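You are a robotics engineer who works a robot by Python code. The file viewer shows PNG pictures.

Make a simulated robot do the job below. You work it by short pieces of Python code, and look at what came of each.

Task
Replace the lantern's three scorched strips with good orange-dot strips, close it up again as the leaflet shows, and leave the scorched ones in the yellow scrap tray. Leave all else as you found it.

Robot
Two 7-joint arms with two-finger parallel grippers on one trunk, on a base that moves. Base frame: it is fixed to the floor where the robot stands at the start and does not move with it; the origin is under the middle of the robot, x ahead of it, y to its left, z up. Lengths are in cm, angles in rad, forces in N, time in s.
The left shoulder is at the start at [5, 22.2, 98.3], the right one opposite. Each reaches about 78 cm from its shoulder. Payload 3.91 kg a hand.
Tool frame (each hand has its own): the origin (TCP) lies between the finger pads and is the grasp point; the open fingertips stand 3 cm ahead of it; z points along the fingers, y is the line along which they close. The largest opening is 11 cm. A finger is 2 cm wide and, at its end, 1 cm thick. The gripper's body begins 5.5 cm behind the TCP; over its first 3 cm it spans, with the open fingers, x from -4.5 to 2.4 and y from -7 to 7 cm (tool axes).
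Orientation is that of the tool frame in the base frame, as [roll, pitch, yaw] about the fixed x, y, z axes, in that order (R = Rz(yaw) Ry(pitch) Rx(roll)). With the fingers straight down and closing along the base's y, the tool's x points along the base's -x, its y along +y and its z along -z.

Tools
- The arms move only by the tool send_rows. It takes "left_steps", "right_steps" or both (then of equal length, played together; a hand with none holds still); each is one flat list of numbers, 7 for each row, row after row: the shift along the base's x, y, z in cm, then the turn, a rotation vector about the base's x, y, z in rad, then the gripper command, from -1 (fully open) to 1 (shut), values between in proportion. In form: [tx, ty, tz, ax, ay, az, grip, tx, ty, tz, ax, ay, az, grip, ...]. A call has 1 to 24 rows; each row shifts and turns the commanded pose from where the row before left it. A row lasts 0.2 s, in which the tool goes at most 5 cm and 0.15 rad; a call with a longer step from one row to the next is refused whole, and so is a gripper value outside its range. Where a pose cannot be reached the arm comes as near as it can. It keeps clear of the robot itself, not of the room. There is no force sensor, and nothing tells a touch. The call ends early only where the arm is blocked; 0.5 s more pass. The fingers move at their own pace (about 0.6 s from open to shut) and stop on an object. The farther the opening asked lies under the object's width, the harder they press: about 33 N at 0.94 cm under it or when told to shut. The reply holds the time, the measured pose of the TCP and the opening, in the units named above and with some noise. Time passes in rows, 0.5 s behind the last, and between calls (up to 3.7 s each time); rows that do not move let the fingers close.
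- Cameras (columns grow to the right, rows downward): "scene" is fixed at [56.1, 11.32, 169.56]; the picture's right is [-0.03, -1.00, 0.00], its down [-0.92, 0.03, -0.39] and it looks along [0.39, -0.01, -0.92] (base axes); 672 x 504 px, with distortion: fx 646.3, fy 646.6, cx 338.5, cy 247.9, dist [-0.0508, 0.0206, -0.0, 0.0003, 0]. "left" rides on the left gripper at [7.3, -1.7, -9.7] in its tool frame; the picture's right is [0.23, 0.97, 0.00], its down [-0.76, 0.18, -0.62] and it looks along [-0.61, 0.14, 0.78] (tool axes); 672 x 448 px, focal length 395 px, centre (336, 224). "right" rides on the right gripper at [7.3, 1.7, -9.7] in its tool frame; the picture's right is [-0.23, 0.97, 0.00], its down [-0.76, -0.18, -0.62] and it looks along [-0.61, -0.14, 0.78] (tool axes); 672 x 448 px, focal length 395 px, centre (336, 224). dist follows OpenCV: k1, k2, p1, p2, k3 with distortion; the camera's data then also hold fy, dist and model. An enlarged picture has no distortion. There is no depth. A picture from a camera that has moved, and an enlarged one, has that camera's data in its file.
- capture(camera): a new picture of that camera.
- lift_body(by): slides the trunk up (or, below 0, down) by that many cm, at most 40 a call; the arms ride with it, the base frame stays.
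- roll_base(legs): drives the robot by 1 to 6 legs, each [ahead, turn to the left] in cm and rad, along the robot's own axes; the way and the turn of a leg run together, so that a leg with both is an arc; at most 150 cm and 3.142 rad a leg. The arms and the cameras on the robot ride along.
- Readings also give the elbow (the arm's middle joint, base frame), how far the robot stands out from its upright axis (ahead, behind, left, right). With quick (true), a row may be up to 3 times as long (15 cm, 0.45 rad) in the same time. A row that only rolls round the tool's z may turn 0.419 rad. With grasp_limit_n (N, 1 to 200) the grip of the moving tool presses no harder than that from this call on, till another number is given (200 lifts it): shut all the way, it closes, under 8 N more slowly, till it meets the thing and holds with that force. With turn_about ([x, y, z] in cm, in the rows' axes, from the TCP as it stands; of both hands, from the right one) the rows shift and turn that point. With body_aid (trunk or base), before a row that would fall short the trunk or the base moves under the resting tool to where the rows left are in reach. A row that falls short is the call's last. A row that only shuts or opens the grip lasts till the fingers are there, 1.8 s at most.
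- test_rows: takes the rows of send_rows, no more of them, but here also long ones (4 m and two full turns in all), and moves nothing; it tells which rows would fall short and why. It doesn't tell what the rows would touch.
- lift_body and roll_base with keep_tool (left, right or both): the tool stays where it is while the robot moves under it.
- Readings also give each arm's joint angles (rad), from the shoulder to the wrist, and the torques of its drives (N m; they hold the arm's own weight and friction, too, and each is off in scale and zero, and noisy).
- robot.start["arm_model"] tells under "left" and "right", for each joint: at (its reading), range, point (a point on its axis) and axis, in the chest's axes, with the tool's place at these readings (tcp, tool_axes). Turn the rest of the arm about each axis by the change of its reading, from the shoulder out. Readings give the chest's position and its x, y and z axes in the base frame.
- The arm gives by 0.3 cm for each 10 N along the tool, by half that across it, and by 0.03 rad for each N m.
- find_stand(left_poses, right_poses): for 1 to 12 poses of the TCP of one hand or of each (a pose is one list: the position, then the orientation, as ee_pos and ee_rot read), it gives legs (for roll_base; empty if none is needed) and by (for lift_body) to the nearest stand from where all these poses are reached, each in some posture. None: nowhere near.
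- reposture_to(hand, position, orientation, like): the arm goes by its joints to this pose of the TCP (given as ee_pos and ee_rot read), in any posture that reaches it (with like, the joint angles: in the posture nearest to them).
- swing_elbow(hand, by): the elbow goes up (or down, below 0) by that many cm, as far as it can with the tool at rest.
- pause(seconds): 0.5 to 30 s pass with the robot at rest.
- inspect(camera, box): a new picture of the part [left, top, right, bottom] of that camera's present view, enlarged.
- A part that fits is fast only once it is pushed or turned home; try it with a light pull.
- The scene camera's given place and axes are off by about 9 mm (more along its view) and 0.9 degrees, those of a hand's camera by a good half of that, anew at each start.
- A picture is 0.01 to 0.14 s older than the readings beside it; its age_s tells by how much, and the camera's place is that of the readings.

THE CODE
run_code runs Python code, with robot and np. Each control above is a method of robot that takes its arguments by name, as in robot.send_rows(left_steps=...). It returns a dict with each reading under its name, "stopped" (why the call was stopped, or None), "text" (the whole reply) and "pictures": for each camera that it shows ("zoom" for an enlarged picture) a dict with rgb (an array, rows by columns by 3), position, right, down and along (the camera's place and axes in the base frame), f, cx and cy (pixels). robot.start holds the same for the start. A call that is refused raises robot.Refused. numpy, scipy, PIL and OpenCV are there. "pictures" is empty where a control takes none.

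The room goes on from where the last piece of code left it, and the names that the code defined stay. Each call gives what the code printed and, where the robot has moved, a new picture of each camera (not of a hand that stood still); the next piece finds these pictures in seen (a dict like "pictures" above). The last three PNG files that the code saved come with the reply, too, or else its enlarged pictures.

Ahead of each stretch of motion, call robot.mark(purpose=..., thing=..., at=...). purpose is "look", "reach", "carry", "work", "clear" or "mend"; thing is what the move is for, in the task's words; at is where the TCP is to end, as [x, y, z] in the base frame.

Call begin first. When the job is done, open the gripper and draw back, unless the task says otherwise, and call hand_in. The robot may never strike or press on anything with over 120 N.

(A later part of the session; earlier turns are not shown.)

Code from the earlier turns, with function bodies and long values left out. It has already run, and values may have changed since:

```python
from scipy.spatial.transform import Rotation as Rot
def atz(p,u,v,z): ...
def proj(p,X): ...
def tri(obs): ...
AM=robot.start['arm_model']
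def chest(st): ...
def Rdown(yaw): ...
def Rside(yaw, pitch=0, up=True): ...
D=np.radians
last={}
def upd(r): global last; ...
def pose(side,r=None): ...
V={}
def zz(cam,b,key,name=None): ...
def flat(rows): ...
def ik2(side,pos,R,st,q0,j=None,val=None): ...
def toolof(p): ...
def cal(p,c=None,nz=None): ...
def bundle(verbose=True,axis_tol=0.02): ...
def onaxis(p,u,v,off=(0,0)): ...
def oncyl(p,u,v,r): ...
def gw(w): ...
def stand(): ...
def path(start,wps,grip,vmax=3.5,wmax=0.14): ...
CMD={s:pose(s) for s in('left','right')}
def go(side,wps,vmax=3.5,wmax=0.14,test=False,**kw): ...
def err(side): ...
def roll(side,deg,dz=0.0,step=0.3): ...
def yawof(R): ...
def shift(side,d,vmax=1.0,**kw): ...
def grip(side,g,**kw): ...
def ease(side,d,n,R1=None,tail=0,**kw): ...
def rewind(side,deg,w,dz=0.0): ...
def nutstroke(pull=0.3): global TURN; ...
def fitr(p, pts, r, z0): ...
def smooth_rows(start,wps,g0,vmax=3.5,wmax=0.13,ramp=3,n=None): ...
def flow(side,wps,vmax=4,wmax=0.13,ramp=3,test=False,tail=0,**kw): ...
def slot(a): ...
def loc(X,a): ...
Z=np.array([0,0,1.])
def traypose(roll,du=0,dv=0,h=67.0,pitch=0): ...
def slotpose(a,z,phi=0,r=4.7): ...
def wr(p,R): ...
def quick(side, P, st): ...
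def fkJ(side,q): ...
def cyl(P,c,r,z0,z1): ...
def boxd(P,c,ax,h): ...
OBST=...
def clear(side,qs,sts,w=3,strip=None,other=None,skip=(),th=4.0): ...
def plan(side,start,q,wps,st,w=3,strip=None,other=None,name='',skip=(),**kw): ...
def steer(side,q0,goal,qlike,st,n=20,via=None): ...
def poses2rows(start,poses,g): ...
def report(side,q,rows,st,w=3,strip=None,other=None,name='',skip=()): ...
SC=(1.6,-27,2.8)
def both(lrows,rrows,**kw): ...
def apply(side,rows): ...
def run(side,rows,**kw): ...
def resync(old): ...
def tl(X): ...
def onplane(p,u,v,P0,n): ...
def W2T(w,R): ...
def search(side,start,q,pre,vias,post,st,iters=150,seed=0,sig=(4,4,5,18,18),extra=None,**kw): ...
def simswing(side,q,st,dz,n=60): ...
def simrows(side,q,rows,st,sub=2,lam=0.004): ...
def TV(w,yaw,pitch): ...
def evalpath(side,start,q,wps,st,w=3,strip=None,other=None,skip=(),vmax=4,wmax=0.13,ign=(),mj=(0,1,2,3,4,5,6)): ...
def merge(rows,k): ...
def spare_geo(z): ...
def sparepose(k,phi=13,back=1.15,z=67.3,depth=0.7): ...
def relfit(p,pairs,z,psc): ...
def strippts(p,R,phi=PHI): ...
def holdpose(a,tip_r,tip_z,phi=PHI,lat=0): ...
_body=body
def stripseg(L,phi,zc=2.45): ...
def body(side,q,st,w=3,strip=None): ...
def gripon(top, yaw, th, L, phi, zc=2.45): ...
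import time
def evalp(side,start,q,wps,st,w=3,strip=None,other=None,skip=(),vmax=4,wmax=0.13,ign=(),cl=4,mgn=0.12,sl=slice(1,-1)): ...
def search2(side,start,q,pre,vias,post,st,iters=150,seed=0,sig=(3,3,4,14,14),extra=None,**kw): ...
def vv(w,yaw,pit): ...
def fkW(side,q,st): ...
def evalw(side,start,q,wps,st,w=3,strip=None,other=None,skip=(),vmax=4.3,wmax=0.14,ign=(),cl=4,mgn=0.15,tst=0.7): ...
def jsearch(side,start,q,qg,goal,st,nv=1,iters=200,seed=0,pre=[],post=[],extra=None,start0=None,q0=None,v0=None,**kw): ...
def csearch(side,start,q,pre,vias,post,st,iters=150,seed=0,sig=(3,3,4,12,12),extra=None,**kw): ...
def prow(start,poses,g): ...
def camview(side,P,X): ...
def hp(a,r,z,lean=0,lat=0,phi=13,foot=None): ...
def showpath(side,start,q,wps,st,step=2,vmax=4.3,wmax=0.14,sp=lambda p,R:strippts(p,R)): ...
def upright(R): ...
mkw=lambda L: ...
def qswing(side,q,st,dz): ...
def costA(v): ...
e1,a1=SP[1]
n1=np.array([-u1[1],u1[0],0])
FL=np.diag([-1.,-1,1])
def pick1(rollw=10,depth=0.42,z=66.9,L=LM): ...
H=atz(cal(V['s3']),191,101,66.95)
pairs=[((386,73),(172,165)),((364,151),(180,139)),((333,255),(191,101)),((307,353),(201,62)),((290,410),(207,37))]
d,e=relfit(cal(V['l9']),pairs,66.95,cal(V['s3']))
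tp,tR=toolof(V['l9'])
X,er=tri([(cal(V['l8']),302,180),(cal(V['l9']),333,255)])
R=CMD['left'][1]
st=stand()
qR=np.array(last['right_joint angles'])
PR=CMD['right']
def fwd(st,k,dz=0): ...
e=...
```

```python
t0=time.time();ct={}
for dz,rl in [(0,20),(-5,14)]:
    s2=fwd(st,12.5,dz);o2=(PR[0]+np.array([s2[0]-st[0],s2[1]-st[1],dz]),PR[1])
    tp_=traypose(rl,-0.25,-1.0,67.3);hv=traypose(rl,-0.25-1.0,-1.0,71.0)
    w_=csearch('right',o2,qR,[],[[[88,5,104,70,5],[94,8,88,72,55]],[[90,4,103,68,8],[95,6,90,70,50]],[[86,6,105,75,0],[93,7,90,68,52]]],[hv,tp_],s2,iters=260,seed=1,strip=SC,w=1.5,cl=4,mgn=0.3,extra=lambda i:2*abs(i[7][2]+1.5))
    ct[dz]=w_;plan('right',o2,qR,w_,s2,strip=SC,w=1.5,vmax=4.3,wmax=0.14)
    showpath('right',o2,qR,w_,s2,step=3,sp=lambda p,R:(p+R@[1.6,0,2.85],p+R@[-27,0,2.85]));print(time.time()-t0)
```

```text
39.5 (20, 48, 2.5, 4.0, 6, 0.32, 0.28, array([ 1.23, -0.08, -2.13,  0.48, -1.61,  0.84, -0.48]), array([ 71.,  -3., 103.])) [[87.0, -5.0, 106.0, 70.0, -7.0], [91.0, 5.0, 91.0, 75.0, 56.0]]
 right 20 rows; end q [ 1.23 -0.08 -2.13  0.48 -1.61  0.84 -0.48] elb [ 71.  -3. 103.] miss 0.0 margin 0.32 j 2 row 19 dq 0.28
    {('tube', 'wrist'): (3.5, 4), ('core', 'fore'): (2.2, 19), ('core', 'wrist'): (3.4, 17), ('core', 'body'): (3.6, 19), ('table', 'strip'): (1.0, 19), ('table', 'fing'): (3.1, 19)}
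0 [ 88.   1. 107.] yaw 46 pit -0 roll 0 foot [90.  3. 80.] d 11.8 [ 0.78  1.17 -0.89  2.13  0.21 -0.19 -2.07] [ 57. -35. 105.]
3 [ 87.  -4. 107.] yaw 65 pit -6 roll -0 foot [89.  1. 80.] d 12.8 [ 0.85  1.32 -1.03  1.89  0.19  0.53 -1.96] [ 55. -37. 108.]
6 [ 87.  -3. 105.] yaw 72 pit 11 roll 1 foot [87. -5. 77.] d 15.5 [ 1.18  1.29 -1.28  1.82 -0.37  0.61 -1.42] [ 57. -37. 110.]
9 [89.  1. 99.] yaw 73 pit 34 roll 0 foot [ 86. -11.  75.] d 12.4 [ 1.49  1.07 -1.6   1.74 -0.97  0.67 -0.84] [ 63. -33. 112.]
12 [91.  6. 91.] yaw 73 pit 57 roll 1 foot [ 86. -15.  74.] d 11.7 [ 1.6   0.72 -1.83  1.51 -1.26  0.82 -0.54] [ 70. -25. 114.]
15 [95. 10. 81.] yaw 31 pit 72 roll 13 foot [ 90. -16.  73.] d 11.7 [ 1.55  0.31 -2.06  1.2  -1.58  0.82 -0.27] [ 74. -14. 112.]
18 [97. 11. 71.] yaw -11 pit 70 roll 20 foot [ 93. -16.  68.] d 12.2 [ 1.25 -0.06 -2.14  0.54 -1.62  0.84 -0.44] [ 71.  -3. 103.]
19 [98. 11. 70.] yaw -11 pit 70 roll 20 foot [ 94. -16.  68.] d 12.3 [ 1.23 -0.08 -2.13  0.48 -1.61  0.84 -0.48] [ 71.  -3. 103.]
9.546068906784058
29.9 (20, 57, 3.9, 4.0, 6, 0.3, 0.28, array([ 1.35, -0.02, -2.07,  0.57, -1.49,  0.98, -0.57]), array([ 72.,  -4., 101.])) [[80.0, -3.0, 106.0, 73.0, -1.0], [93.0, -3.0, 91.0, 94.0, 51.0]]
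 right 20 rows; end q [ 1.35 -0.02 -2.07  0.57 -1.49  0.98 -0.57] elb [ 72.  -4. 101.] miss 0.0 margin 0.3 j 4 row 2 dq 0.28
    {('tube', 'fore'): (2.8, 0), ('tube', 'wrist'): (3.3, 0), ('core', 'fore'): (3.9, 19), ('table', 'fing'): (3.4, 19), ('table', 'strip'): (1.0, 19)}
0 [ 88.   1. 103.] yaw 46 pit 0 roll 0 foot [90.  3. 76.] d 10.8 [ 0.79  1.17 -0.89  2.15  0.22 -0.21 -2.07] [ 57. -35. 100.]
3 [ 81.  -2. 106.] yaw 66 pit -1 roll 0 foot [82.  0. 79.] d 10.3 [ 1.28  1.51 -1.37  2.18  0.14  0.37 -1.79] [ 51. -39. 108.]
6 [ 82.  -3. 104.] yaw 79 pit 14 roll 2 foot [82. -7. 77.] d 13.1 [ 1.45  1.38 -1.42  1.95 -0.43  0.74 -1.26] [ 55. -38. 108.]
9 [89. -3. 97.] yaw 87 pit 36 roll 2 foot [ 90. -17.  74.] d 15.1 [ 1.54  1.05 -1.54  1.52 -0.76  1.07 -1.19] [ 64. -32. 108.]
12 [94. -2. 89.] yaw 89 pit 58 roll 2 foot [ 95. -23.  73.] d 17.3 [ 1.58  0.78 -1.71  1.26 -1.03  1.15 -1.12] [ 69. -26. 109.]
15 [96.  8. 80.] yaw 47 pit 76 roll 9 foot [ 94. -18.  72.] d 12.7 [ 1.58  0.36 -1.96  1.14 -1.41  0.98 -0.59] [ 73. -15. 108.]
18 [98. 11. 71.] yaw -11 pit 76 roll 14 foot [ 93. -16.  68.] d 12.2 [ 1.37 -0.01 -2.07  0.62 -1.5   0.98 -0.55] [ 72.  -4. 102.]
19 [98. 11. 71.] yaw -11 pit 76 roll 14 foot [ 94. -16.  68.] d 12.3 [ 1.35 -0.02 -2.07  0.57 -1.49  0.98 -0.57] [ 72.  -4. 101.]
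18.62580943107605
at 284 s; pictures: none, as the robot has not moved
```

```python
K=Rdown(D(a1)).T@CMD['left'][1];tipL=np.array([-22.1,0,2.62])
def leftfor(top,Rs): R=Rs@K;return np.array(top,float)-R@tipL,R
def rightfor(top,Rs,L=1.5,zc=2.7): return np.array(top,float)-Rs@np.array([L,0,zc]),Rs
print(np.degrees(Rot.from_matrix(K@FL).as_rotvec()).round(1))
_body3=body
def body(side,q,st,w=3,strip=None):
    if strip=='mid':
        B=_body(side,q,st,w,None);c,C=chest(st);x,R,_,_=fkJ(side,q)
        return B+[('strip',C@(x+R@[s,0,2.62])+c,0.8) for s in np.linspace(-22.1,6.45,14)]
    return _body3(side,q,st,w,strip)
stC=fwd(st,3.6,3.7);print(stC)
rgs=np.array(AM['left']['range'])
def mg(q): return np.minimum(q-rgs[:,0],rgs[:,1]-q).min().round(2)
for top,ps,th in [((72,8,126),20,0),((72,8,126),35,0),((72,8,126),50,0),((74,6,122),30,20),((75,6,118),35,35),((73,14,126),35,0),((74,22,126),35,0),((76,26,122),40,15),((76,4,112),40,45)]:
    Rs=Rside(D(ps),D(th));pl=leftfor(top,Rs);pr=rightfor(top,Rs)
    ql,e,el=ik2('left',*pl,stC,np.array([0.7,0.15,-1.1,1.8,-1.0,-1.4,1.2]))
    print(top,ps,th,'L',round(e,2),ql.round(2),mg(ql),el.round(0),{k:v[0] for k,v in clear('left',[ql],stC,1.5,'mid').items()})
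    ol=body('left',ql,stC,1.5)
    for seed in ([1.5,0.6,-1.3,2.0,-0.3,-1.0,-1.7],[1.5,0.5,-1.3,2.0,-2.0,0.9,0.3]):
        qr,e,el=ik2('right',*pr,stC,np.array(seed));print('      R',round(e,2),qr.round(2),mg(qr),el.round(0),{k:v[0] for k,v in clear('right',[qr],stC,2.2,other=ol,th=7).items()})
```

```text
[10. -0. -0.]
(np.float64(27.39146098710455), np.float64(10.302400726779025), 0.126, 117.22)
(72, 8, 126) 20 0 L 0.0 [ 0.56 -0.33 -1.27  1.53 -1.21 -1.83  1.15] 0.07 [46. 23. 94.] {}
      R 0.02 [ 1.24  0.52 -0.87  2.51  0.18 -1.74 -2.12] 0.0 [ 62. -21. 110.] {('arm', 'upper'): 5.0, ('arm', 'fore'): 5.8}
      R 0.02 [ 1.46  0.64 -1.08  2.51 -2.86  1.68  1.25] 0.0 [ 62. -24. 115.] {}
(72, 8, 126) 35 0 L 0.1 [ 0.68 -0.4  -1.32  1.34 -1.15 -2.01  1.24] 0.0 [48. 22. 97.] {}
      R 0.02 [ 1.28  0.89 -0.87  2.51  0.49 -1.17 -2.04] 0.0 [ 57. -31. 113.] {}
      R 0.02 [ 1.09  0.76 -0.67  2.51 -2.64  1.26  0.93] 0.0 [ 58. -28. 108.] {}
(72, 8, 126) 50 0 L 0.32 [ 0.69 -0.4  -1.31  1.29 -1.2  -2.01  1.25] 0.0 [48. 22. 97.] {}
      R 0.0 [ 1.73  1.19 -1.41  2.43  0.54 -0.54 -1.87] 0.08 [ 51. -36. 120.] {}
      R 0.0 [ 1.14  1.05 -0.76  2.43 -2.38  0.72  0.87] 0.08 [ 53. -34. 112.] {}
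(74, 6, 122) 30 20 L 0.29 [ 0.63 -0.4  -1.4   1.58 -0.86 -2.01  1.24] 0.0 [47. 22. 96.] {}
      R 0.0 [ 1.68  0.97 -1.19  2.42  0.88 -1.26 -1.98] 0.09 [ 56. -32. 120.] {('arm', 'upper'): 6.4}
      R 0.0 [ 1.53  0.93 -1.03  2.42 -2.27  1.33  1.09] 0.09 [ 57. -31. 118.] {('arm', 'upper'): 5.6}
(75, 6, 118) 35 35 L 0.45 [ 0.66 -0.4  -1.4   1.68 -0.53 -2.01  1.42] 0.0 [48. 22. 96.] {}
      R 0.0 [ 1.62  0.94 -1.13  2.28  1.17 -1.29 -2.24] 0.23 [ 57. -32. 119.] {('arm', 'upper'): 4.6}
      R 0.0 [ 1.63  0.94 -1.14  2.28 -1.97  1.28  0.9 ] 0.23 [ 57. -32. 119.] {('arm', 'upper'): 4.6}
(73, 14, 126) 35 0 L 0.0 [ 0.61 -0.32 -1.17  1.46 -1.26 -1.97  1.16] 0.04 [47. 24. 95.] {('core', 'strip'): 2.9}
      R 0.0 [ 1.6   0.72 -1.28  2.4   0.32 -1.24 -1.77] 0.11 [ 61. -26. 119.] {}
      R 0.0 [ 1.26  0.58 -0.94  2.4  -2.84  1.33  1.06] 0.02 [ 62. -23. 110.] {('arm', 'fore'): 6.5}
(74, 22, 126) 35 0 L 0.0 [ 0.58 -0.09 -1.09  1.71 -1.21 -1.9   1.1 ] 0.11 [47. 31. 93.] {('core', 'fing'): 3.7}
      R 0.0 [ 1.58  0.4  -1.3   2.19  0.22 -1.33 -1.79] 0.32 [ 64. -17. 118.] {}
      R 0.0 [ 1.87  0.44 -1.57  2.19 -2.86  1.26  1.63] 0.0 [ 63. -19. 126.] {}
(76, 26, 122) 40 15 L 0.0 [ 0.5  -0.18 -0.99  1.74 -1.16 -2.01  1.01] 0.0 [45. 28. 92.] {}
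      R 0.0 [ 1.63  0.33 -1.31  2.    0.55 -1.21 -1.93] 0.51 [ 65. -15. 119.] {}
      R 0.0 [ 1.46  0.28 -1.15  2.   -2.65  1.3   1.05] 0.21 [ 65. -14. 115.] {('arm', 'fore'): 6.5}
(76, 4, 112) 40 45 L 0.49 [ 1.45 -0.4  -1.57  1.48  0.98 -1.75  2.32] 0.0 [ 57.  23. 114.] {}
      R 0.0 [ 1.5   1.   -1.14  2.2   1.29 -1.26 -2.49] 0.31 [ 56. -33. 117.] {('arm', 'upper'): 5.6, ('arm', 'fore'): 3.7, ('arm', 'wrist'): 4.0, ('arm', 'body'): 2.5}
      R 0.0 [ 1.57  1.01 -1.22  2.2  -1.83  1.22  0.67] 0.31 [ 55. -33. 118.] {('arm', 'upper'): 5.8, ('arm', 'fore'): 3.8, ('arm', 'wrist'): 4.0, ('arm', 'body'): 2.5}
at 284 s; pictures: none, as the robot has not moved
```

```python
out=[]
for x in (72,75,78,82):
  for y in (16,20,24,28):
    for z in (122,128):
      for ps in (0,10,20):
        for th in (-10,0,10):
            Rs=Rside(D(ps),D(th));top=(x,y,z);pl=leftfor(top,Rs);pr=rightfor(top,Rs)
            a_,b_=pl[0]+pl[1]@tipL,pl[0]+pl[1]@[6.45,0,2.62]
            if OBST['core'](a_+(b_-a_)*np.linspace(0,1,15)[:,None]).min()<5.5: continue
            ql,e,el=ik2('left',*pl,stC,np.array([0.6,0.1,-1.0,1.8,-1.0,-1.4,1.1]))
            if e>0.003 or mg(ql)<0.2: continue
            qr,e2,er=ik2('right',*pr,stC,np.array([1.5,0.4,-1.3,2.0,0.1,-1.4,-1.7]))
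            if e2>0.003 or mg(qr)<0.2: continue
            cl_=min([v[0] for v in clear('left',[ql],stC,1.5,'mid',th=8).values()]+[8])
            out.append((min(mg(ql),mg(qr)),cl_,top,ps,th,ql.round(2),el.round(0),qr.round(2),er.round(0)))
out.sort(key=lambda a:-a[0])
for o in [o for o in out if o[1]>=4][:14]: print(o)
print(len(out))
```

```text
(np.float64(0.37), 6.3, (78, 28, 122), 20, 10, array([ 0.4 ,  0.14, -0.94,  2.04, -0.93, -1.64,  0.99]), array([42., 37., 90.]), array([ 1.58,  0.04, -1.34,  1.8 ,  0.24, -1.58, -1.79]), array([ 65.,  -7., 118.]))
(np.float64(0.36), 6.0, (75, 28, 122), 20, 0, array([ 0.39,  0.23, -0.99,  1.98, -1.07, -1.53,  1.18]), array([41., 40., 90.]), array([ 1.54,  0.03, -1.43,  1.9 ,  0.  , -1.65, -1.71]), array([ 65.,  -6., 116.]))
(np.float64(0.36), 6.6, (75, 28, 128), 20, 0, array([ 0.47,  0.18, -0.93,  2.08, -1.  , -1.59,  0.99]), array([43., 39., 91.]), array([ 1.66,  0.01, -1.33,  1.86,  0.14, -1.64, -1.78]), array([ 64.,  -6., 120.]))
(np.float64(0.35), 4.4, (75, 24, 122), 20, 0, array([ 0.41,  0.12, -1.05,  1.89, -1.12, -1.58,  1.17]), array([42., 36., 90.]), array([ 1.53,  0.16, -1.42,  2.04,  0.01, -1.66, -1.72]), array([ 65., -10., 116.]))
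(np.float64(0.35), 5.1, (75, 24, 128), 20, 0, array([ 0.49,  0.07, -1.  ,  2.  , -1.07, -1.63,  0.99]), array([44., 35., 91.]), array([ 1.65,  0.14, -1.31,  2.  ,  0.17, -1.66, -1.79]), array([ 65., -10., 120.]))
(np.float64(0.34), 4.7, (82, 28, 122), 10, 10, array([ 0.46,  0.27, -0.89,  2.04, -0.71, -1.45,  1.01]), array([43., 41., 92.]), array([ 1.59, -0.06, -1.35,  1.57,  0.18, -1.62, -1.78]), array([ 64.,  -4., 118.]))
(np.float64(0.33), 4.1, (78, 24, 122), 20, 10, array([ 0.42,  0.03, -1.  ,  1.95, -1.  , -1.68,  1.  ]), array([43., 34., 91.]), array([ 1.57,  0.17, -1.33,  1.94,  0.26, -1.6 , -1.8 ]), array([ 65., -11., 118.]))
(np.float64(0.32), 8, (75, 28, 122), 20, 10, array([ 0.35,  0.17, -0.98,  2.13, -0.98, -1.69,  0.98]), array([40., 38., 90.]), array([ 1.58,  0.01, -1.34,  1.87,  0.24, -1.68, -1.77]), array([ 64.,  -6., 118.]))
(np.float64(0.32), 5.7, (82, 28, 128), 10, 10, array([ 0.56,  0.21, -0.83,  2.11, -0.62, -1.56,  0.85]), array([46., 40., 93.]), array([ 1.7 , -0.08, -1.27,  1.5 ,  0.28, -1.62, -1.86]), array([ 64.,  -3., 122.]))
(np.float64(0.3), 6.3, (72, 28, 128), 20, -10, array([ 0.47,  0.27, -0.97,  2.02, -1.13, -1.5 ,  1.17]), array([43., 41., 92.]), array([ 1.62, -0.01, -1.42,  1.93, -0.09, -1.7 , -1.72]), array([ 64.,  -5., 119.]))
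(np.float64(0.29), 5.8, (72, 28, 122), 20, -10, array([ 0.41,  0.31, -1.03,  1.9 , -1.21, -1.48,  1.36]), array([41., 42., 91.]), array([ 1.5 , -0.  , -1.54,  1.95, -0.24, -1.71, -1.66]), array([ 64.,  -5., 115.]))
(np.float64(0.29), 5.7, (78, 28, 128), 10, 0, array([ 0.51,  0.3 , -0.89,  2.09, -0.8 , -1.41,  1.03]), array([44., 42., 93.]), array([ 1.67, -0.08, -1.35,  1.66,  0.09, -1.72, -1.77]), array([ 64.,  -3., 121.]))
(np.float64(0.28), 4.7, (72, 24, 122), 20, -10, array([ 0.43,  0.19, -1.09,  1.82, -1.25, -1.53,  1.34]), array([42., 39., 91.]), array([ 1.49,  0.13, -1.53,  2.1 , -0.24, -1.73, -1.67]), array([ 65.,  -9., 115.]))
(np.float64(0.28), 5.2, (72, 24, 128), 20, -10, array([ 0.49,  0.16, -1.03,  1.95, -1.19, -1.54,  1.15]), array([44., 38., 92.]), array([ 1.61,  0.12, -1.4 ,  2.08, -0.08, -1.72, -1.73]), array([ 65.,  -9., 119.]))
88
at 284 s; pictures: none, as the robot has not moved
```

```python
HT=np.array([73.5,24,128.]);HR=Rside(D(20),0)
qL=np.array(last['left_joint angles']);PL=CMD['left']
hold=leftfor((70,31.5,124),Rside(D(14),0));print(hold[0])
mid=leftfor((88,35,106),Rside(D(0),D(45)));print(mid[0])
wH=[mid,hold]
_,qh,_=plan('left',PL,qL,wH,st,strip='mid',w=1.5,other=body('right',qR,st,1.5,SC))
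sts=[fwd(st,k) for k in np.linspace(0,12.8,5)]+[fwd(st,12.8,-5),fwd(st,12.8,3.7)]
print(clear('left',[qh]*7,sts,1.5,'mid',th=8),clear('right',[qR]*5,sts[:5],1.5,SC,th=8))
hC=(hold[0]+np.array([stC[0]-st[0],stC[1]-st[1],3.7]),hold[1])
plan('left',hC,qh,[leftfor(HT,HR)],stC,strip='mid',w=1.5)
flow('left',wH,test=True);
```

```text
[ 67.6065109  30.43435   101.9      ]
[70.54846583 34.54504177 92.19741445]
 left 16 rows; end q [-0.11 -0.4  -0.33  2.27 -0.95 -0.69  0.34] elb [26. 20. 86.] miss 0.0 margin 0.0 j 2 row 10 dq 0.21
    {}
{('core', 'body'): (5.3, 5)} {('tube', 'fore'): (6.8, 4), ('tube', 'wrist'): (7.4, 4)}
 left 6 rows; end q [-0.03 -0.4  -0.63  2.06 -1.46 -0.97  0.75] elb [32. 20. 90.] miss 0.0 margin 0.0 j 2 row 0 dq 0.16
    {}
16 every row is in reach
at 284 s; pictures: scene
```

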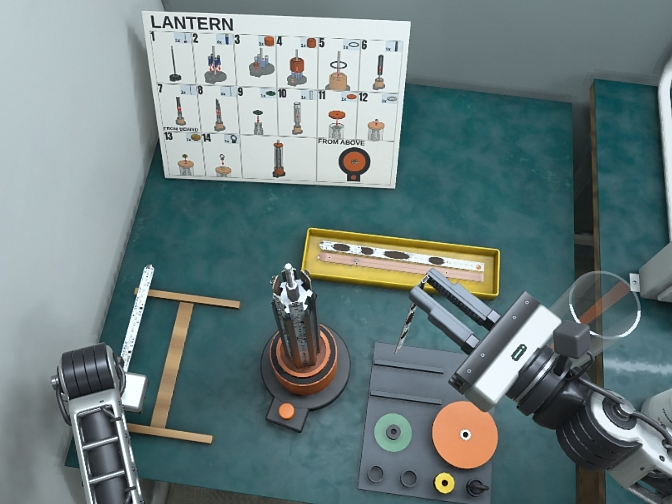

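```python
def gsearch(side,start,q,mk,v0s,sig,st,iters=200,seed=0,extra=None,**kw):
    rng=np.random.default_rng(seed)
    def ev(v):
        c,i=evalw(side,start,q,mk(v),st,**kw);return c+(extra(i) if (extra and i) else 0),i
    cand=sorted([(np.array(v,float),)+ev(np.array(v,float)) for v in v0s],key=lambda a:a[1]);v,c,i=cand[0]
    for k in range(iters):
        v2=v+rng.normal(size=v.shape)*np.array(sig)*rng.choice([0.25,0.6,1.2])*(rng.random(v.shape)<0.5);c2,i2=ev(v2)
        if c2<c: v,c,i=v2,c2,i2
    print(round(c,1),i,v.round(0).tolist());return mk(v)
mkL=lambda v:[(np.array(a[:3]),Rside(D(a[3]),D(a[4]))@K) for a in v]+[hold]
wH=gsearch('left',PL,qL,mkL,[[[74,38,95,0,65]],[[78,40,88,-5,40]],[[72,34,98,10,60]],[[70,36,100,-10,70]]],(3,3,4,12,12),st,iters=250,strip='mid',w=1.5,mgn=0.3,extra=lambda i:40*abs(i[7][1]-0.22))
_,qh,_=plan('left',PL,qL,wH,st,strip='mid',w=1.5,vmax=4.3,wmax=0.14)
showpath('left',PL,qL,wH,st,step=3,sp=lambda p,R:(p+R@[6.45,0,2.62],p+R@tipL))
print(clear('left',[qh]*7,sts,1.5,'mid',th=8))
plan('left',hC,qh,[leftfor(HT,HR)],stC,strip='mid',w=1.5);
```

```text
42.3 (18, 39, 4.1, 6, 6, 0.0, 0.19, array([ 0.21,  0.21, -0.65,  2.27, -0.93, -1.27,  0.83]), array([33., 38., 85.])) [[69.0, 25.0, 97.0, 40.0, 47.0]]
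 left 18 rows; end q [ 0.21  0.21 -0.65  2.27 -0.93 -1.27  0.83] elb [33. 38. 85.] miss 0.0 margin 0.0 j 2 row 6 dq 0.19
    {}
0 [74. 43. 74.] yaw 77 pit 80 roll 10 foot [96. 40. 72.] d 20.3 [ 0.63 -0.08  0.19  1.1  -0.34 -1.63 -0.43] [45. 33. 91.]
3 [72. 35. 83.] yaw 53 pit 70 roll 14 foot [94. 37. 86.] d 16.5 [ 0.49 -0.31  0.04  1.59 -0.57 -1.8  -0.15] [42. 26. 89.]
6 [70. 28. 92.] yaw 51 pit 58 roll 13 foot [ 89.  36. 101.] d 12.9 [ 0.46 -0.4  -0.26  1.78 -0.8  -1.93  0.27] [41. 22. 90.]
9 [69. 25. 97.] yaw 53 pit 45 roll 7 foot [ 82.  37. 111.] d 12.2 [ 0.48 -0.4  -0.47  1.82 -0.99 -1.98  0.6 ] [42. 22. 90.]
12 [ 68.  26. 101.] yaw 38 pit 25 roll 1 foot [ 78.  33. 119.] d 12.7 [ 0.36 -0.21 -0.65  2.06 -0.99 -1.74  0.62] [39. 27. 87.]
15 [ 68.  29. 102.] yaw 27 pit 5 roll -0 foot [ 72.  32. 124.] d 15.2 [ 0.25  0.1  -0.68  2.24 -0.93 -1.39  0.76] [34. 35. 85.]
17 [ 68.  31. 102.] yaw 24 pit -0 roll -0 foot [ 70.  32. 124.] d 16.2 [ 0.21  0.21 -0.65  2.27 -0.93 -1.27  0.83] [33. 38. 85.]
{('core', 'body'): (5.3, 5)}
 left 6 rows; end q [ 0.28 -0.07 -0.85  2.06 -1.23 -1.43  0.86] elb [39. 31. 89.] miss 0.0 margin 0.25 j 4 row 0 dq 0.09
    {}
at 284 s; pictures: none, as the robot has not moved
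```

```python
dC=np.array([stC[0]-st[0],stC[1]-st[1],3.7]);hoB=leftfor(HT-dC,HR)
def ev2(v):
    w=[(np.array(a[:3]),Rside(D(a[3]),D(a[4]))@K) for a in v]
    c1,i1=evalw('left',PL,qL,w[:2],st,strip='mid',w=1.5,mgn=0.22,cl=4)
    if i1 is None: return c1+300,None,w
    qh=i1[7];c2,i2=evalw('left',(w[1][0]+dC,w[1][1]),qh,[(w[2][0]+dC,w[2][1]),leftfor(HT,HR)],stC,strip='mid',w=1.5,mgn=0.25,cl=4)
    if i2 is None: return c1+c2,None,w
    cl_=clear('left',[qh]*3,[sts[4],sts[5],sts[6]],1.5,'mid',th=6);m=min([x[0] for x in cl_.values()]+[6])
    return c1+0.7*c2+6*max(0,5-m)+40*max(0,0.0-i2[7][1]),(i1,i2,m),w
rng=np.random.default_rng(0);t0=time.time()
cand=sorted([(np.array(v,float),)+ev2(np.array(v,float)) for v in [[[76,40,86,15,55],[76,36,100,25,15],[71,28,102,25,5]],[[76,40,86,25,60],[74,36,100,40,25],[70,28,102,30,10]],[[78,40,85,0,50],[80,35,100,10,0],[73,28,102,20,0]]]],key=lambda a:a[1])
v,c,i,w=cand[0]
while time.time()-t0<40:
    v2=v+rng.normal(size=v.shape)*np.array((3,3,4,12,12))*rng.choice([0.25,0.6,1.2])*(rng.random(v.shape)<0.4);c2,i2,w2=ev2(v2)
    if c2<c: v,c,i,w=v2,c2,i2,w2
print(round(c,1),i,v.round(0));wH=w[:2];viaH=w[2]
showpath('left',PL,qL,wH,st,step=3,sp=lambda p,R:(p+R@[6.45,0,2.62],p+R@tipL))
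```

```text
42.6 ((12, 34, 4.0, 6, 6, 0.16, 0.11, array([ 0.66, -0.24,  0.19,  1.84, -0.02, -1.37, -0.4 ]), array([46., 28., 92.])), (12, 30, 6, 6, 6, 0.0, 0.25, array([ 0.39,  0.02, -0.94,  2.05, -1.15, -1.56,  0.92]), array([42., 34., 90.])), 5.0) [[ 84.  39.  95.   4.  44.]
 [ 81.  37. 104. -11.  26.]
 [ 70.  23. 112.  33.  24.]]
0 [74. 44. 74.] yaw 75 pit 80 roll 10 foot [96. 41. 72.] d 20.7 [ 0.65 -0.07  0.19  1.07 -0.33 -1.61 -0.44] [46. 33. 91.]
3 [81. 42. 84.] yaw 27 pit 67 roll 11 foot [102.  41.  89.] d 22.9 [ 0.73 -0.13  0.2   1.23 -0.32 -1.54 -0.34] [47. 32. 93.]
6 [84. 40. 93.] yaw 18 pit 47 roll 8 foot [102.  42. 106.] d 22.5 [ 0.73 -0.22  0.18  1.47 -0.35 -1.41 -0.2 ] [47. 29. 93.]
9 [ 82.  38. 102.] yaw 4 pit 30 roll 5 foot [ 96.  37. 120.] d 20.5 [ 0.68 -0.24  0.18  1.76 -0.11 -1.37 -0.35] [46. 28. 92.]
11 [ 81.  37. 104.] yaw 0 pit 26 roll 4 foot [ 93.  36. 123.] d 19.7 [ 0.66 -0.24  0.19  1.84 -0.02 -1.37 -0.4 ] [46. 28. 92.]
at 284 s; pictures: none, as the robot has not moved
```

```python
for v in [[(73,38,90,30,50),(72,33,100,30,10)],[(74,40,88,35,45),(72,34,99,30,0)],[(73,38,88,45,45),(71,33,99,35,5)],[(72,36,86,40,40),(71,33,97,25,0)],[(74,38,84,30,30),(73,33,97,20,-5)],[(72,36,82,40,25),(72,33,95,20,-10)]]:
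    w=[(np.array(a[:3],float),Rside(D(a[3]),D(a[4]))@K) for a in v];print(v)
    _,qh,qs_=plan('left',PL,qL,w,st,strip='mid',w=1.5);print('    min q2',qs_[:,1].min().round(2),clear('left',[qh]*3,sts[4:],1.5,'mid',th=6))
    plan('left',(w[1][0]+dC,w[1][1]),qh,[leftfor(HT,HR)],stC,strip='mid',w=1.5)
```

```text
[(73, 38, 90, 30, 50), (72, 33, 100, 30, 10)]
 left 16 rows; end q [ 0.22 -0.29 -0.35  2.   -1.16 -1.16  0.62] elb [35. 24. 86.] miss 0.0 margin 0.04 j 2 row 9 dq 0.14
    {('wall', 'body'): (3.9, 0), ('wall', 'strip'): (2.0, 8)}
    min q2 -0.36 {('core', 'wrist'): (3.6, 1), ('core', 'body'): (4.6, 1), ('core', 'cam'): (5.4, 0)}
 left 7 rows; end q [ 0.06 -0.29 -0.69  2.06 -1.39 -1.12  0.77] elb [34. 24. 89.] miss 0.0 margin 0.11 j 2 row 2 dq 0.08
    {}
[(74, 40, 88, 35, 45), (72, 34, 99, 30, 0)]
 left 18 rows; end q [ 0.13 -0.24 -0.33  1.95 -1.32 -0.96  0.84] elb [33. 26. 85.] miss 0.0 margin 0.06 j 2 row 10 dq 0.11
    {('wall', 'body'): (3.8, 0), ('wall', 'strip'): (-0.5, 9)}
    min q2 -0.34 {('core', 'wrist'): (4.4, 1), ('core', 'body'): (5.6, 1)}
 left 7 rows; end q [ 0.   -0.36 -0.65  2.06 -1.43 -1.03  0.76] elb [33. 22. 90.] miss 0.0 margin 0.05 j 2 row 6 dq 0.07
    {}
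[(73, 38, 88, 45, 45), (71, 33, 99, 35, 5)]
 left 18 rows; end q [ 0.18 -0.24 -0.41  1.94 -1.32 -1.18  0.82] elb [34. 26. 86.] miss 0.0 margin 0.02 j 2 row 10 dq 0.12
    {('wall', 'body'): (3.9, 0), ('wall', 'strip'): (-0.4, 9)}
    min q2 -0.38 {('core', 'fore'): (5.9, 1), ('core', 'wrist'): (2.9, 1), ('core', 'body'): (4.2, 0), ('core', 'cam'): (5.0, 2)}
 left 7 rows; end q [ 0.08 -0.27 -0.7   2.06 -1.38 -1.14  0.78] elb [34. 24. 89.] miss 0.0 margin 0.13 j 2 row 6 dq 0.07
    {}
[(72, 36, 86, 40, 40), (71, 33, 97, 25, 0)]
 left 19 rows; end q [ 0.05 -0.19 -0.36  2.   -1.27 -0.9   0.87] elb [30. 27. 85.] miss 0.0 margin 0.0 j 2 row 10 dq 0.12
    {('wall', 'body'): (3.9, 0), ('wall', 'strip'): (3.4, 8)}
    min q2 -0.4 {('core', 'body'): (4.9, 0)}
 left 7 rows; end q [ 0.   -0.36 -0.65  2.06 -1.43 -1.03  0.76] elb [33. 22. 90.] miss 0.0 margin 0.04 j 2 row 6 dq 0.07
    {}
[(74, 38, 84, 30, 30), (73, 33, 97, 20, -5)]
 left 18 rows; end q [ 0.02 -0.35 -0.19  1.94 -1.35 -0.54  0.88] elb [30. 22. 86.] miss 0.0 margin 0.0 j 2 row 11 dq 0.14
    {('wall', 'body'): (3.8, 0), ('table', 'strip'): (3.9, 2), ('wall', 'strip'): (3.9, 7)}
    min q2 -0.4 {('core', 'body'): (5.3, 0)}
 left 7 rows; end q [-0.03 -0.4  -0.63  2.06 -1.46 -0.97  0.75] elb [32. 20. 90.] miss 0.0 margin 0.0 j 2 row 2 dq 0.11
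    {}
[(72, 36, 82, 40, 25), (72, 33, 95, 20, -10)]
 left 20 rows; end q [-0.   -0.14 -0.31  1.88 -1.54 -0.67  1.26] elb [28. 28. 84.] miss 0.0 margin 0.0 j 2 row 12 dq 0.17
    {('wall', 'body'): (3.9, 0), ('table', 'strip'): (3.5, 4)}
    min q2 -0.4 {('core', 'body'): (5.3, 0)}
 left 7 rows; end q [-0.03 -0.4  -0.63  2.06 -1.46 -0.97  0.75] elb [32. 20. 90.] miss 0.0 margin 0.0 j 2 row 4 dq 0.14
    {}
at 284 s; pictures: none, as the robot has not moved
```

```python
hold=leftfor((72,32.5,125),Rside(D(12),D(3)))
qg,e,el=ik2('left',*hold,st,np.array([0.35,0.2,-0.8,2.15,-0.9,-1.35,0.9]));print(qg.round(2),el,e)
t0=time.time();cj=[]
for sd,v0 in enumerate([[[0.65,-0.05,-0.2,1.5,-0.5,-1.7,0.0],[0.6,0.0,-0.7,1.9,-0.7,-1.75,0.7]],[[0.6,0.1,-0.1,1.4,-0.4,-1.6,-0.1],[0.5,0.2,-0.5,1.8,-0.7,-1.5,0.4]]]):
    w_=jsearch('left',PL,qL,qg,hold,st,nv=2,iters=330,seed=sd,v0=v0,strip='mid',w=1.5,mgn=0.2,cl=3.8,extra=lambda i:50*max(0,0.15-i[7][1]))
    cj.append(w_);showpath('left',PL,qL,w_,st,step=3,sp=lambda p,R:(p+R@[6.45,0,2.62],p+R@tipL));print(time.time()-t0)
```

```text
[ 0.32  0.3  -0.69  2.29 -0.76 -1.38  0.83] [35.58230608 41.52805524 86.74950708] 1.2260298264825193e-06
26.9 (20, 46, 5.2, 6, 6, 0.21, 0.15, array([ 0.22,  0.15, -0.55,  2.3 , -0.79, -1.25,  0.67]), array([34., 37., 85.])) [[0.54, -0.22, -0.05, 1.69, -0.9, -1.67, -0.43], [0.4, 0.05, -0.84, 2.02, -1.2, -1.98, 0.6]]
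0 [74. 44. 74.] yaw 77 pit 79 roll 11 foot [96. 41. 72.] d 20.7 [ 0.65 -0.07  0.18  1.07 -0.34 -1.61 -0.44] [45. 33. 91.]
3 [76. 44. 84.] yaw 64 pit 60 roll 29 foot [98. 41. 85.] d 24.5 [ 0.6  -0.1   0.02  1.39 -0.54 -1.67 -0.38] [45. 32. 90.]
6 [73. 42. 95.] yaw 63 pit 38 roll 46 foot [ 94.  40. 101.] d 23.9 [ 0.55 -0.1  -0.21  1.74 -0.84 -1.78 -0.33] [43. 31. 89.]
9 [ 69.  35. 100.] yaw 61 pit 22 roll 42 foot [ 87.  34. 113.] d 17.8 [ 0.44 -0.18 -0.47  1.88 -1.16 -1.79  0.  ] [41. 28. 88.]
12 [65. 31. 99.] yaw 58 pit 13 roll 24 foot [ 76.  32. 118.] d 17.3 [ 0.27 -0.15 -0.67  2.   -1.36 -1.75  0.44] [36. 28. 86.]
15 [ 66.  32. 100.] yaw 42 pit 8 roll 8 foot [ 72.  34. 122.] d 19.1 [ 0.2   0.01 -0.63  2.18 -1.14 -1.51  0.64] [34. 33. 85.]
18 [ 68.  32. 103.] yaw 23 pit 3 roll 1 foot [ 72.  33. 125.] d 16.7 [ 0.22  0.14 -0.56  2.29 -0.81 -1.26  0.67] [34. 37. 85.]
19 [ 68.  32. 104.] yaw 22 pit 3 roll 0 foot [ 72.  33. 125.] d 16.5 [ 0.22  0.15 -0.55  2.3  -0.79 -1.25  0.67] [34. 37. 85.]
13.835706949234009
28.8 (23, 35, 4.9, 6, 6, 0.22, 0.19, array([ 0.21,  0.14, -0.54,  2.3 , -0.79, -1.24,  0.67]), array([33., 37., 85.])) [[0.71, 0.08, -0.41, 1.22, -0.24, -1.88, -0.18], [0.54, 0.24, -1.02, 1.79, -1.14, -1.79, 1.12]]
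0 [74. 44. 74.] yaw 80 pit 79 roll 11 foot [96. 40. 72.] d 20.5 [ 0.65 -0.07  0.18  1.06 -0.34 -1.62 -0.45] [46. 33. 91.]
3 [75. 41. 82.] yaw 85 pit 61 roll 28 foot [97. 37. 78.] d 20.1 [ 0.67 -0.13 -0.05  1.2  -0.58 -1.79 -0.42] [46. 31. 92.]
6 [76. 39. 85.] yaw 73 pit 43 roll 45 foot [98. 38. 87.] d 21.6 [ 0.58 -0.15 -0.22  1.34 -0.81 -1.7  -0.16] [44. 30. 90.]
9 [76. 38. 88.] yaw 66 pit 27 roll 49 foot [96. 38. 98.] d 21.7 [ 0.49 -0.13 -0.35  1.43 -1.02 -1.6   0.16] [42. 30. 88.]
12 [75. 36. 92.] yaw 60 pit 12 roll 38 foot [ 90.  35. 108.] d 19.0 [ 0.41 -0.1  -0.47  1.53 -1.21 -1.52  0.5 ] [40. 30. 87.]
15 [73. 34. 95.] yaw 54 pit -1 roll 20 foot [ 80.  31. 116.] d 15.9 [ 0.33 -0.05 -0.59  1.65 -1.38 -1.46  0.84] [37. 31. 86.]
18 [69. 31. 99.] yaw 41 pit -2 roll 5 foot [ 72.  31. 121.] d 16.1 [ 0.21  0.02 -0.66  1.96 -1.31 -1.35  0.94] [34. 33. 85.]
21 [ 69.  32. 103.] yaw 23 pit 3 roll 0 foot [ 72.  33. 125.] d 16.5 [ 0.21  0.13 -0.55  2.28 -0.82 -1.24  0.68] [33. 36. 85.]
22 [ 68.  32. 104.] yaw 22 pit 3 roll 0 foot [ 72.  33. 125.] d 16.5 [ 0.21  0.14 -0.54  2.3  -0.79 -1.24  0.67] [33. 37. 85.]
29.7081937789917
at 284 s; pictures: none, as the robot has not moved
```

```python
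rows=smooth_rows(PL,cj[0],1,4.0,0.13);print(len(rows));t=robot.test_rows(left_steps=flat(rows))['text'];print(t)
assert 'every row' in t
robot.mark(purpose='carry',thing='last good orange-dot strip (upright, for the hand-over)',at=[round(float(x),1) for x in hold[0]])
run('left',rows)
qL=np.array(last['left_joint angles']);print(clear('left',[qL]*7,sts,1.5,'mid',th=8))
zz('left',[240,100,440,240],'l12','b.png')
```

```text
22
every row is in reach
left at [ 68.44  31.6  103.34] err [-0.    0.32  0.27] [-0.05  0.07  0.13] w 1.48 q [0.223, 0.152, -0.555, 2.293, -0.784, -1.257, 0.675] elb [33.56, 36.96, 84.98] tq [7.83, -0.74, 1.4, 4.98, -0.74, 0.77, 0.02]
{('core', 'body'): (6.0, 5)}
at 290 s; pictures: scene, left, b.png
```

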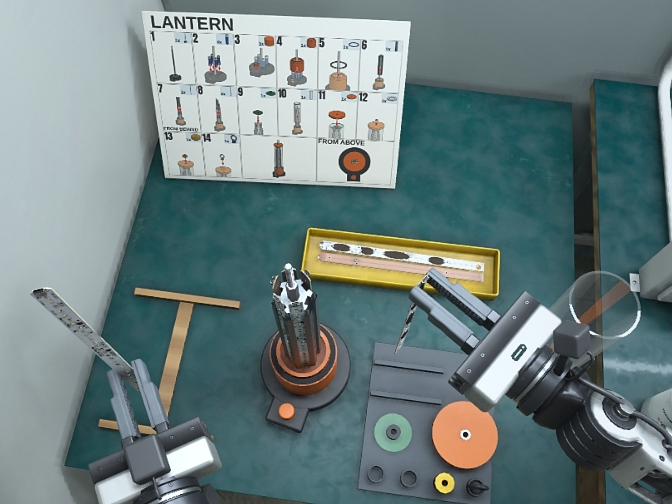

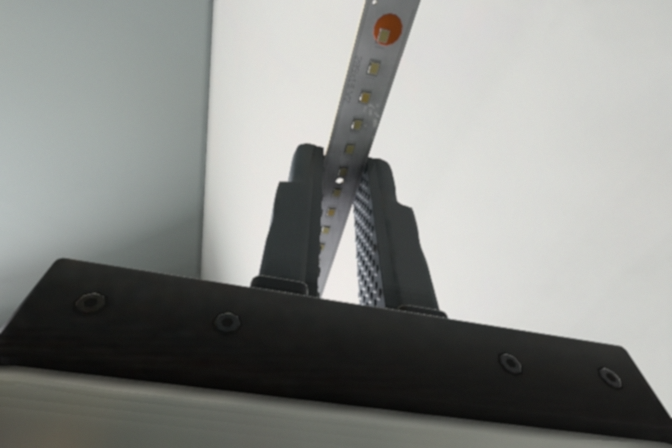

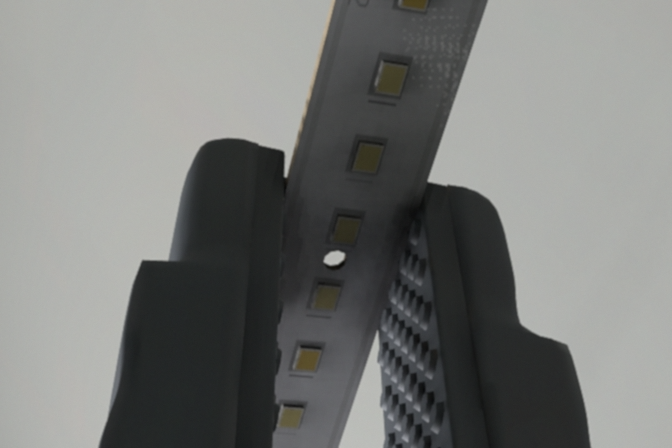

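```python
robot.mark(purpose='carry',thing='third scorched strip to the yellow tray',at=[98,10.6,70.2])
old=stand();r=upd(robot.roll_base(legs=[[12.4,0]]));print(stand(),last['robot x, y, heading'])
if r.get('stopped'):
    for s_ in('left','right'): CMD[s_]=pose(s_)
else: resync(old)
st=stand();qR=np.array(last['right_joint angles']);PR=CMD['right']
tp_=traypose(14,-0.25,-0.6,67.3);hv=traypose(14,-0.25-0.9,-0.6,71.0);hv5=(hv[0]+5*Z,hv[1])
wT=csearch('right',PR,qR,[],[[[85,-2,108,72,-1],[93,0,96,85,51]],[[87,-3,107,70,-5],[92,4,96,78,55]]],[hv5],st,iters=260,seed=1,strip=SC,w=1.5,cl=4,mgn=0.3,extra=lambda i:4*abs(i[7][2]+1.5))
_,qh,_=plan('right',PR,qR,wT,st,strip=SC,w=1.5,vmax=4.3,wmax=0.14)
showpath('right',PR,qR,wT,st,step=3,sp=lambda p,R:(p+R@[1.6,0,2.85],p+R@[-27,0,2.85]))
print(clear('right',[qh]*3,[fwd(st,0,k) for k in(0,-2.5,-5)],1.5,SC,th=6))
plan('right',hv,qh,[tp_],fwd(st,0,-5),strip=SC,w=1.5)
flow('right',wT,4.3,0.14,test=True);
```

```text
(35.95, 11.34, 0.124, 113.41) [35.88, 11.67, 0.124]
left at [ 80.68  33.23 103.27] err [0.06 0.55 0.31] [-0.07  0.01  0.19] w 1.48 q [0.218, 0.155, -0.553, 2.293, -0.785, -1.251, 0.681] elb [45.6, 38.59, 84.91] tq [8.64, -0.07, 1.69, 4.86, -0.76, 0.82, 0.06]
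right at [ 88.02   1.42 107.26] err [-0.09  0.53  0.37] [-0.05 -0.    0.  ] w 1.52 q [0.785, 1.15, -0.888, 2.14, 0.208, -0.232, -2.07] elb [57.47, -35.28, 104.77] tq [7.35, 5.4, 4.62, 1.88, -0.23, 0.6, -0.06]
27.1 (19, 38, 4.3, 6, 6, 0.38, 0.26, array([ 1.47,  0.03, -2.11,  0.76, -1.47,  1.01, -0.48]), array([ 73.,  -6., 109.])) [[85.0, -2.0, 107.0, 71.0, -7.0], [90.0, 4.0, 96.0, 83.0, 56.0]]
 right 19 rows; end q [ 1.47  0.03 -2.11  0.76 -1.47  1.01 -0.48] elb [ 73.  -6. 109.] miss 0.0 margin 0.38 j 4 row 0 dq 0.26
    {('core', 'fore'): (3.9, 18)}
0 [ 88.   1. 107.] yaw 46 pit -0 roll 0 foot [90.  3. 80.] d 11.6 [ 0.78  1.16 -0.89  2.14  0.21 -0.2  -2.07] [ 57. -35. 105.]
3 [ 85.  -1. 108.] yaw 65 pit -5 roll -0 foot [87.  3. 81.] d 10.1 [ 0.9   1.31 -1.07  1.99  0.21  0.41 -1.98] [ 55. -37. 108.]
6 [ 85.  -1. 106.] yaw 74 pit 11 roll 1 foot [85. -3. 79.] d 12.9 [ 1.31  1.28 -1.38  1.89 -0.39  0.58 -1.36] [ 57. -37. 111.]
9 [ 87.   1. 102.] yaw 78 pit 34 roll 2 foot [ 86. -11.  78.] d 11.1 [ 1.59  1.08 -1.62  1.75 -0.87  0.78 -0.91] [ 62. -33. 114.]
12 [90.  4. 97.] yaw 83 pit 57 roll 0 foot [ 88. -17.  79.] d 11.0 [ 1.7   0.76 -1.79  1.51 -1.09  0.99 -0.74] [ 69. -26. 116.]
15 [94.  8. 87.] yaw 44 pit 75 roll 9 foot [ 91. -17.  78.] d 13.5 [ 1.65  0.37 -2.02  1.23 -1.4   0.96 -0.46] [ 73. -16. 115.]
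18 [97. 11. 79.] yaw -10 pit 76 roll 14 foot [ 93. -15.  77.] d 13.7 [ 1.47  0.03 -2.11  0.76 -1.47  1.01 -0.48] [ 73.  -6. 109.]
18 [97. 11. 79.] yaw -10 pit 76 roll 14 foot [ 93. -15.  77.] d 13.7 [ 1.47  0.03 -2.11  0.76 -1.47  1.01 -0.48] [ 73.  -6. 109.]
{('core', 'fore'): (3.8, 1), ('core', 'wrist'): (5.5, 2), ('core', 'body'): (5.2, 2), ('table', 'strip'): (4.8, 2)}
 right 5 rows; end q [ 1.34 -0.06 -2.09  0.5  -1.44  0.98 -0.62] elb [ 72.  -3. 101.] miss 0.0 margin 0.34 j 2 row 4 dq 0.1
    {('core', 'fore'): (3.4, 4), ('table', 'strip'): (1.1, 4), ('table', 'fing'): (3.5, 4)}
19 every row is in reach
at 291 s; pictures: scene, right, left
```

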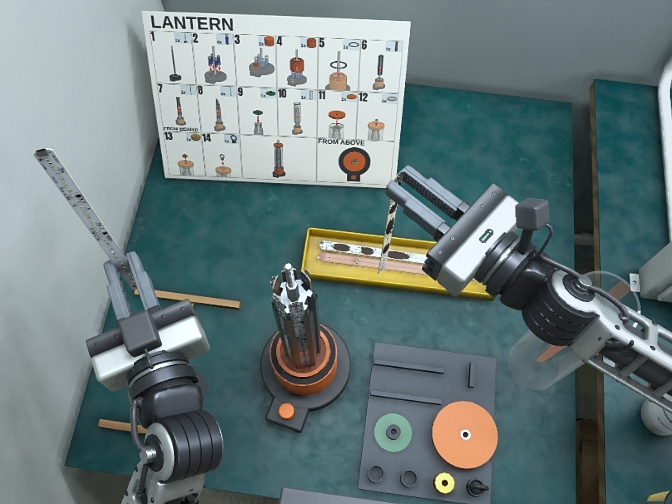

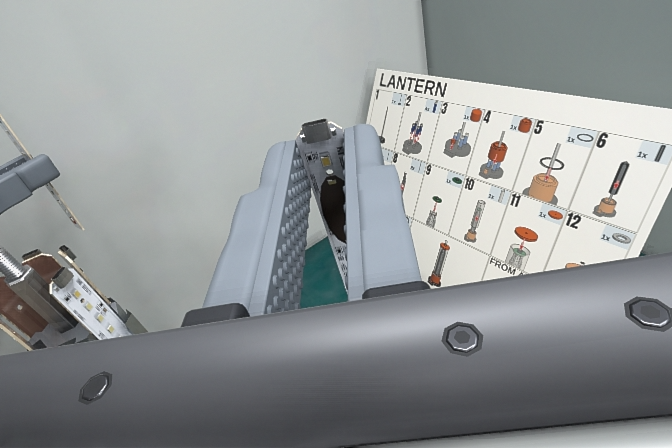

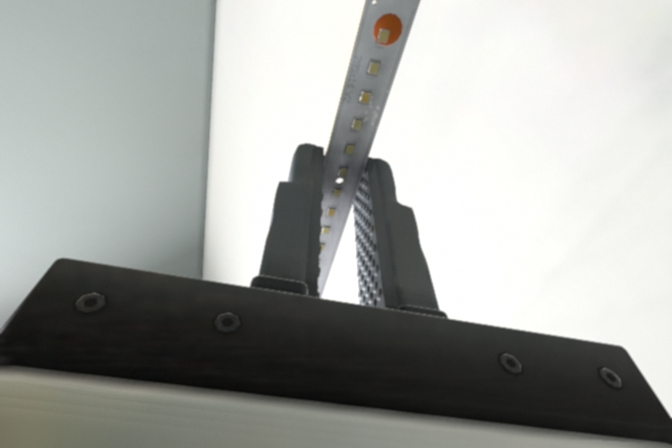

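```python
flow('right',wT,4.0,0.13)
s=zz('scene',[295,205,510,310],'tray','a.png')
p,R=pose('right');print([proj(cal(s),p+R@[k,0,2.85]).round(0) for k in (1.6,-27)],p+R@[-27,0,2.85])
```

```text
right at [97.02 11.34 79.34] err [-0.06  0.55  0.43] [ 0.26  0.17 -0.07] w 1.52 q [1.459, 0.038, -2.073, 0.761, -1.499, 1.019, -0.469] elb [72.95, -5.83, 109.38] tq [14.03, 1.17, 2.62, -0.9, -0.16, -0.06, -0.03]
[array([ 68., 179.]), array([635., 257.])] [ 92.78177017 -15.32250497  76.46411118]
at 296 s; pictures: scene, right, a.png
```

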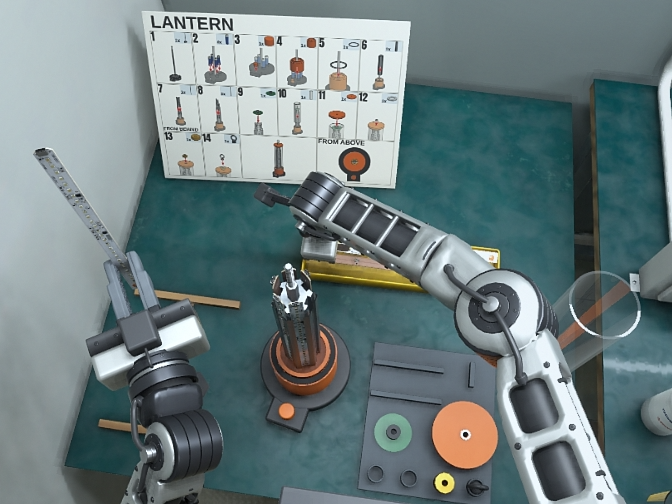

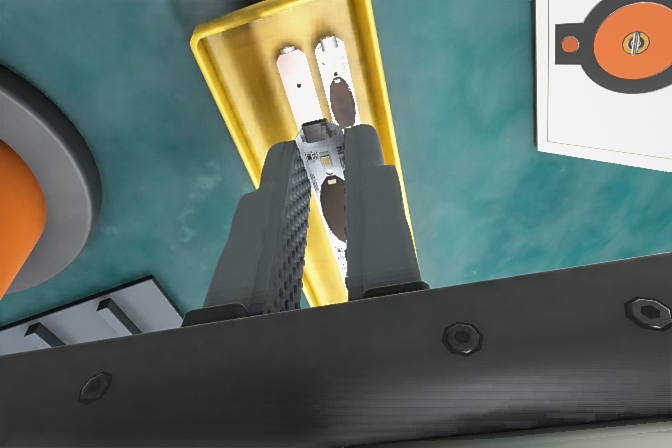

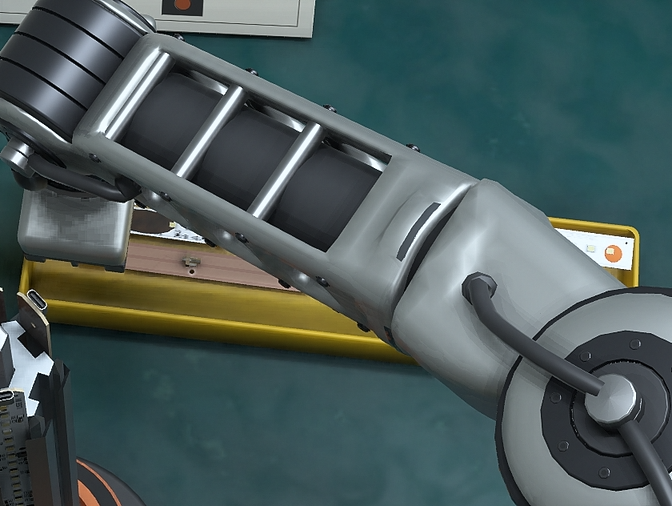

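```python
z0=stand()[3];upd(robot.lift_body(by=-6));dz=stand()[3]-z0;print(dz)
for s_ in('left','right'): CMD[s_]=(CMD[s_][0]-6*Z,CMD[s_][1]);err(s_)
r_=zz('right',[200,20,440,240],'rt','b.png')
tp,tR=toolof(r_);print(tp,tp_[0]-tp,tl(tp+3*tR[:,2]))
ps_=cal(V['s3']) if False else None
for uv in [(0,0)]: pass
```

```text
-6.180000000000007
left at [80.77 33.26 97.29] err [0.15 0.58 0.33] [-0.07 -0.11  0.3 ] w 1.48 q [0.218, 0.154, -0.552, 2.293, -0.785, -1.251, 0.677] elb [45.64, 38.73, 79.16] tq [7.8, -0.18, 1.11, 4.92, -0.84, 0.75, 0.1]
right at [97.04 11.36 73.48] err [-0.04  0.57  0.57] [-0.15  0.13  0.04] w 1.52 q [1.47, 0.033, -2.091, 0.761, -1.484, 1.023, -0.469] elb [72.83, -5.61, 103.54] tq [13.07, -0.55, 2.75, -2.26, -0.26, -0.14, -0.09]
[96.9187421  11.27512499 73.70478392] [ 1.04677831 -0.64694438 -3.49389674] [-1.4  12.49 70.79]
at 297 s; pictures: scene, right, left, b.png
```

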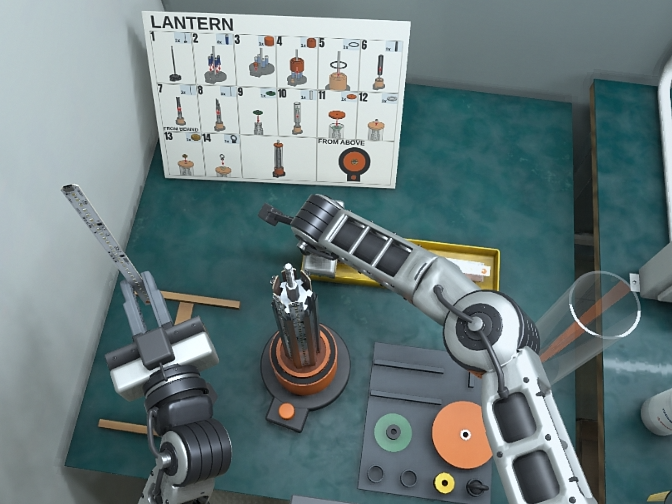

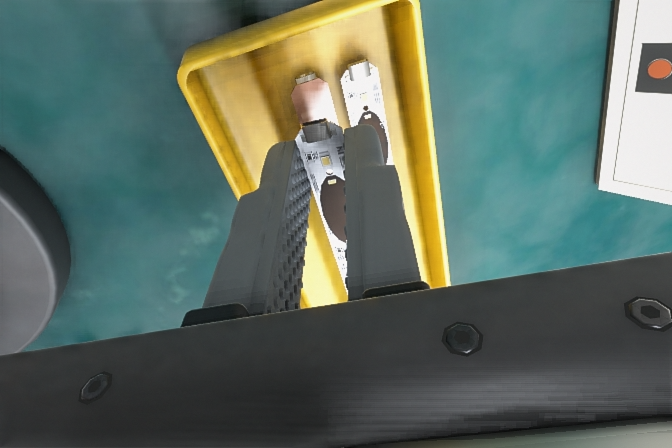

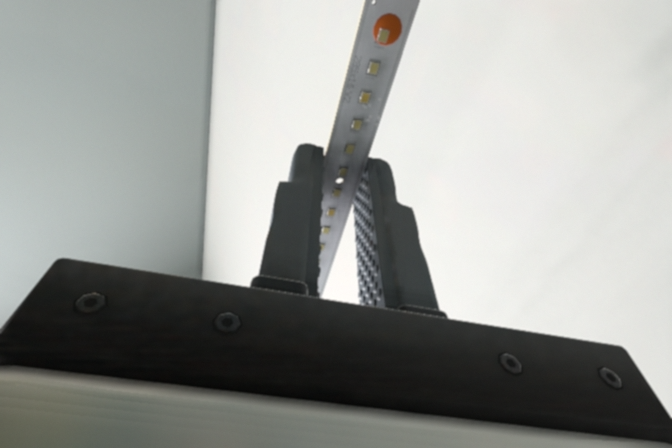

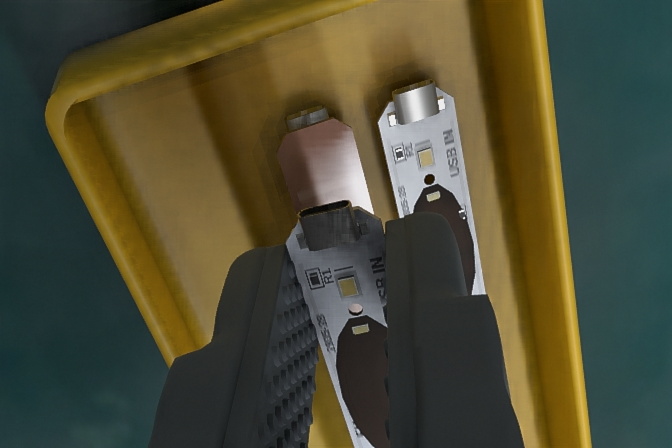

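```python
pc=cal(V['rt'])
for z in (66.4,66.7,67.0):
    A_,B_=atz(pc,377,122,z),atz(pc,453,98,z);print(z,np.linalg.norm(A_-B_).round(3),tl(atz(pc,430,179,z)),tl(atz(pc,414,88,z+0.2)),tl(atz(pc,306,113,z+0.1)))
ph={**seen['right'],'cam':'right'}
print([tl(atz(cal(ph),*uv,68.7)) for uv in [(182,70),(415,3),(440,250),(232,190)]])
```

```text
66.4 1.677 [ 1.28 11.96 66.4 ] [ 1.28 14.   66.6 ] [-0.96 14.15 66.5 ]
66.7 1.647 [ 1.22 12.09 66.7 ] [ 1.21 14.09 66.9 ] [-0.99 14.24 66.8 ]
67.0 1.616 [ 1.15 12.21 67.  ] [ 1.15 14.18 67.2 ] [-1.02 14.33 67.1 ]
[array([-5.04, 16.2 , 68.7 ]), array([ 3.15, 15.98, 68.7 ]), array([ 3.14,  4.24, 68.7 ]), array([-5.28, 11.41, 68.7 ])]
at 297 s; pictures: none, as the robot has not moved
```

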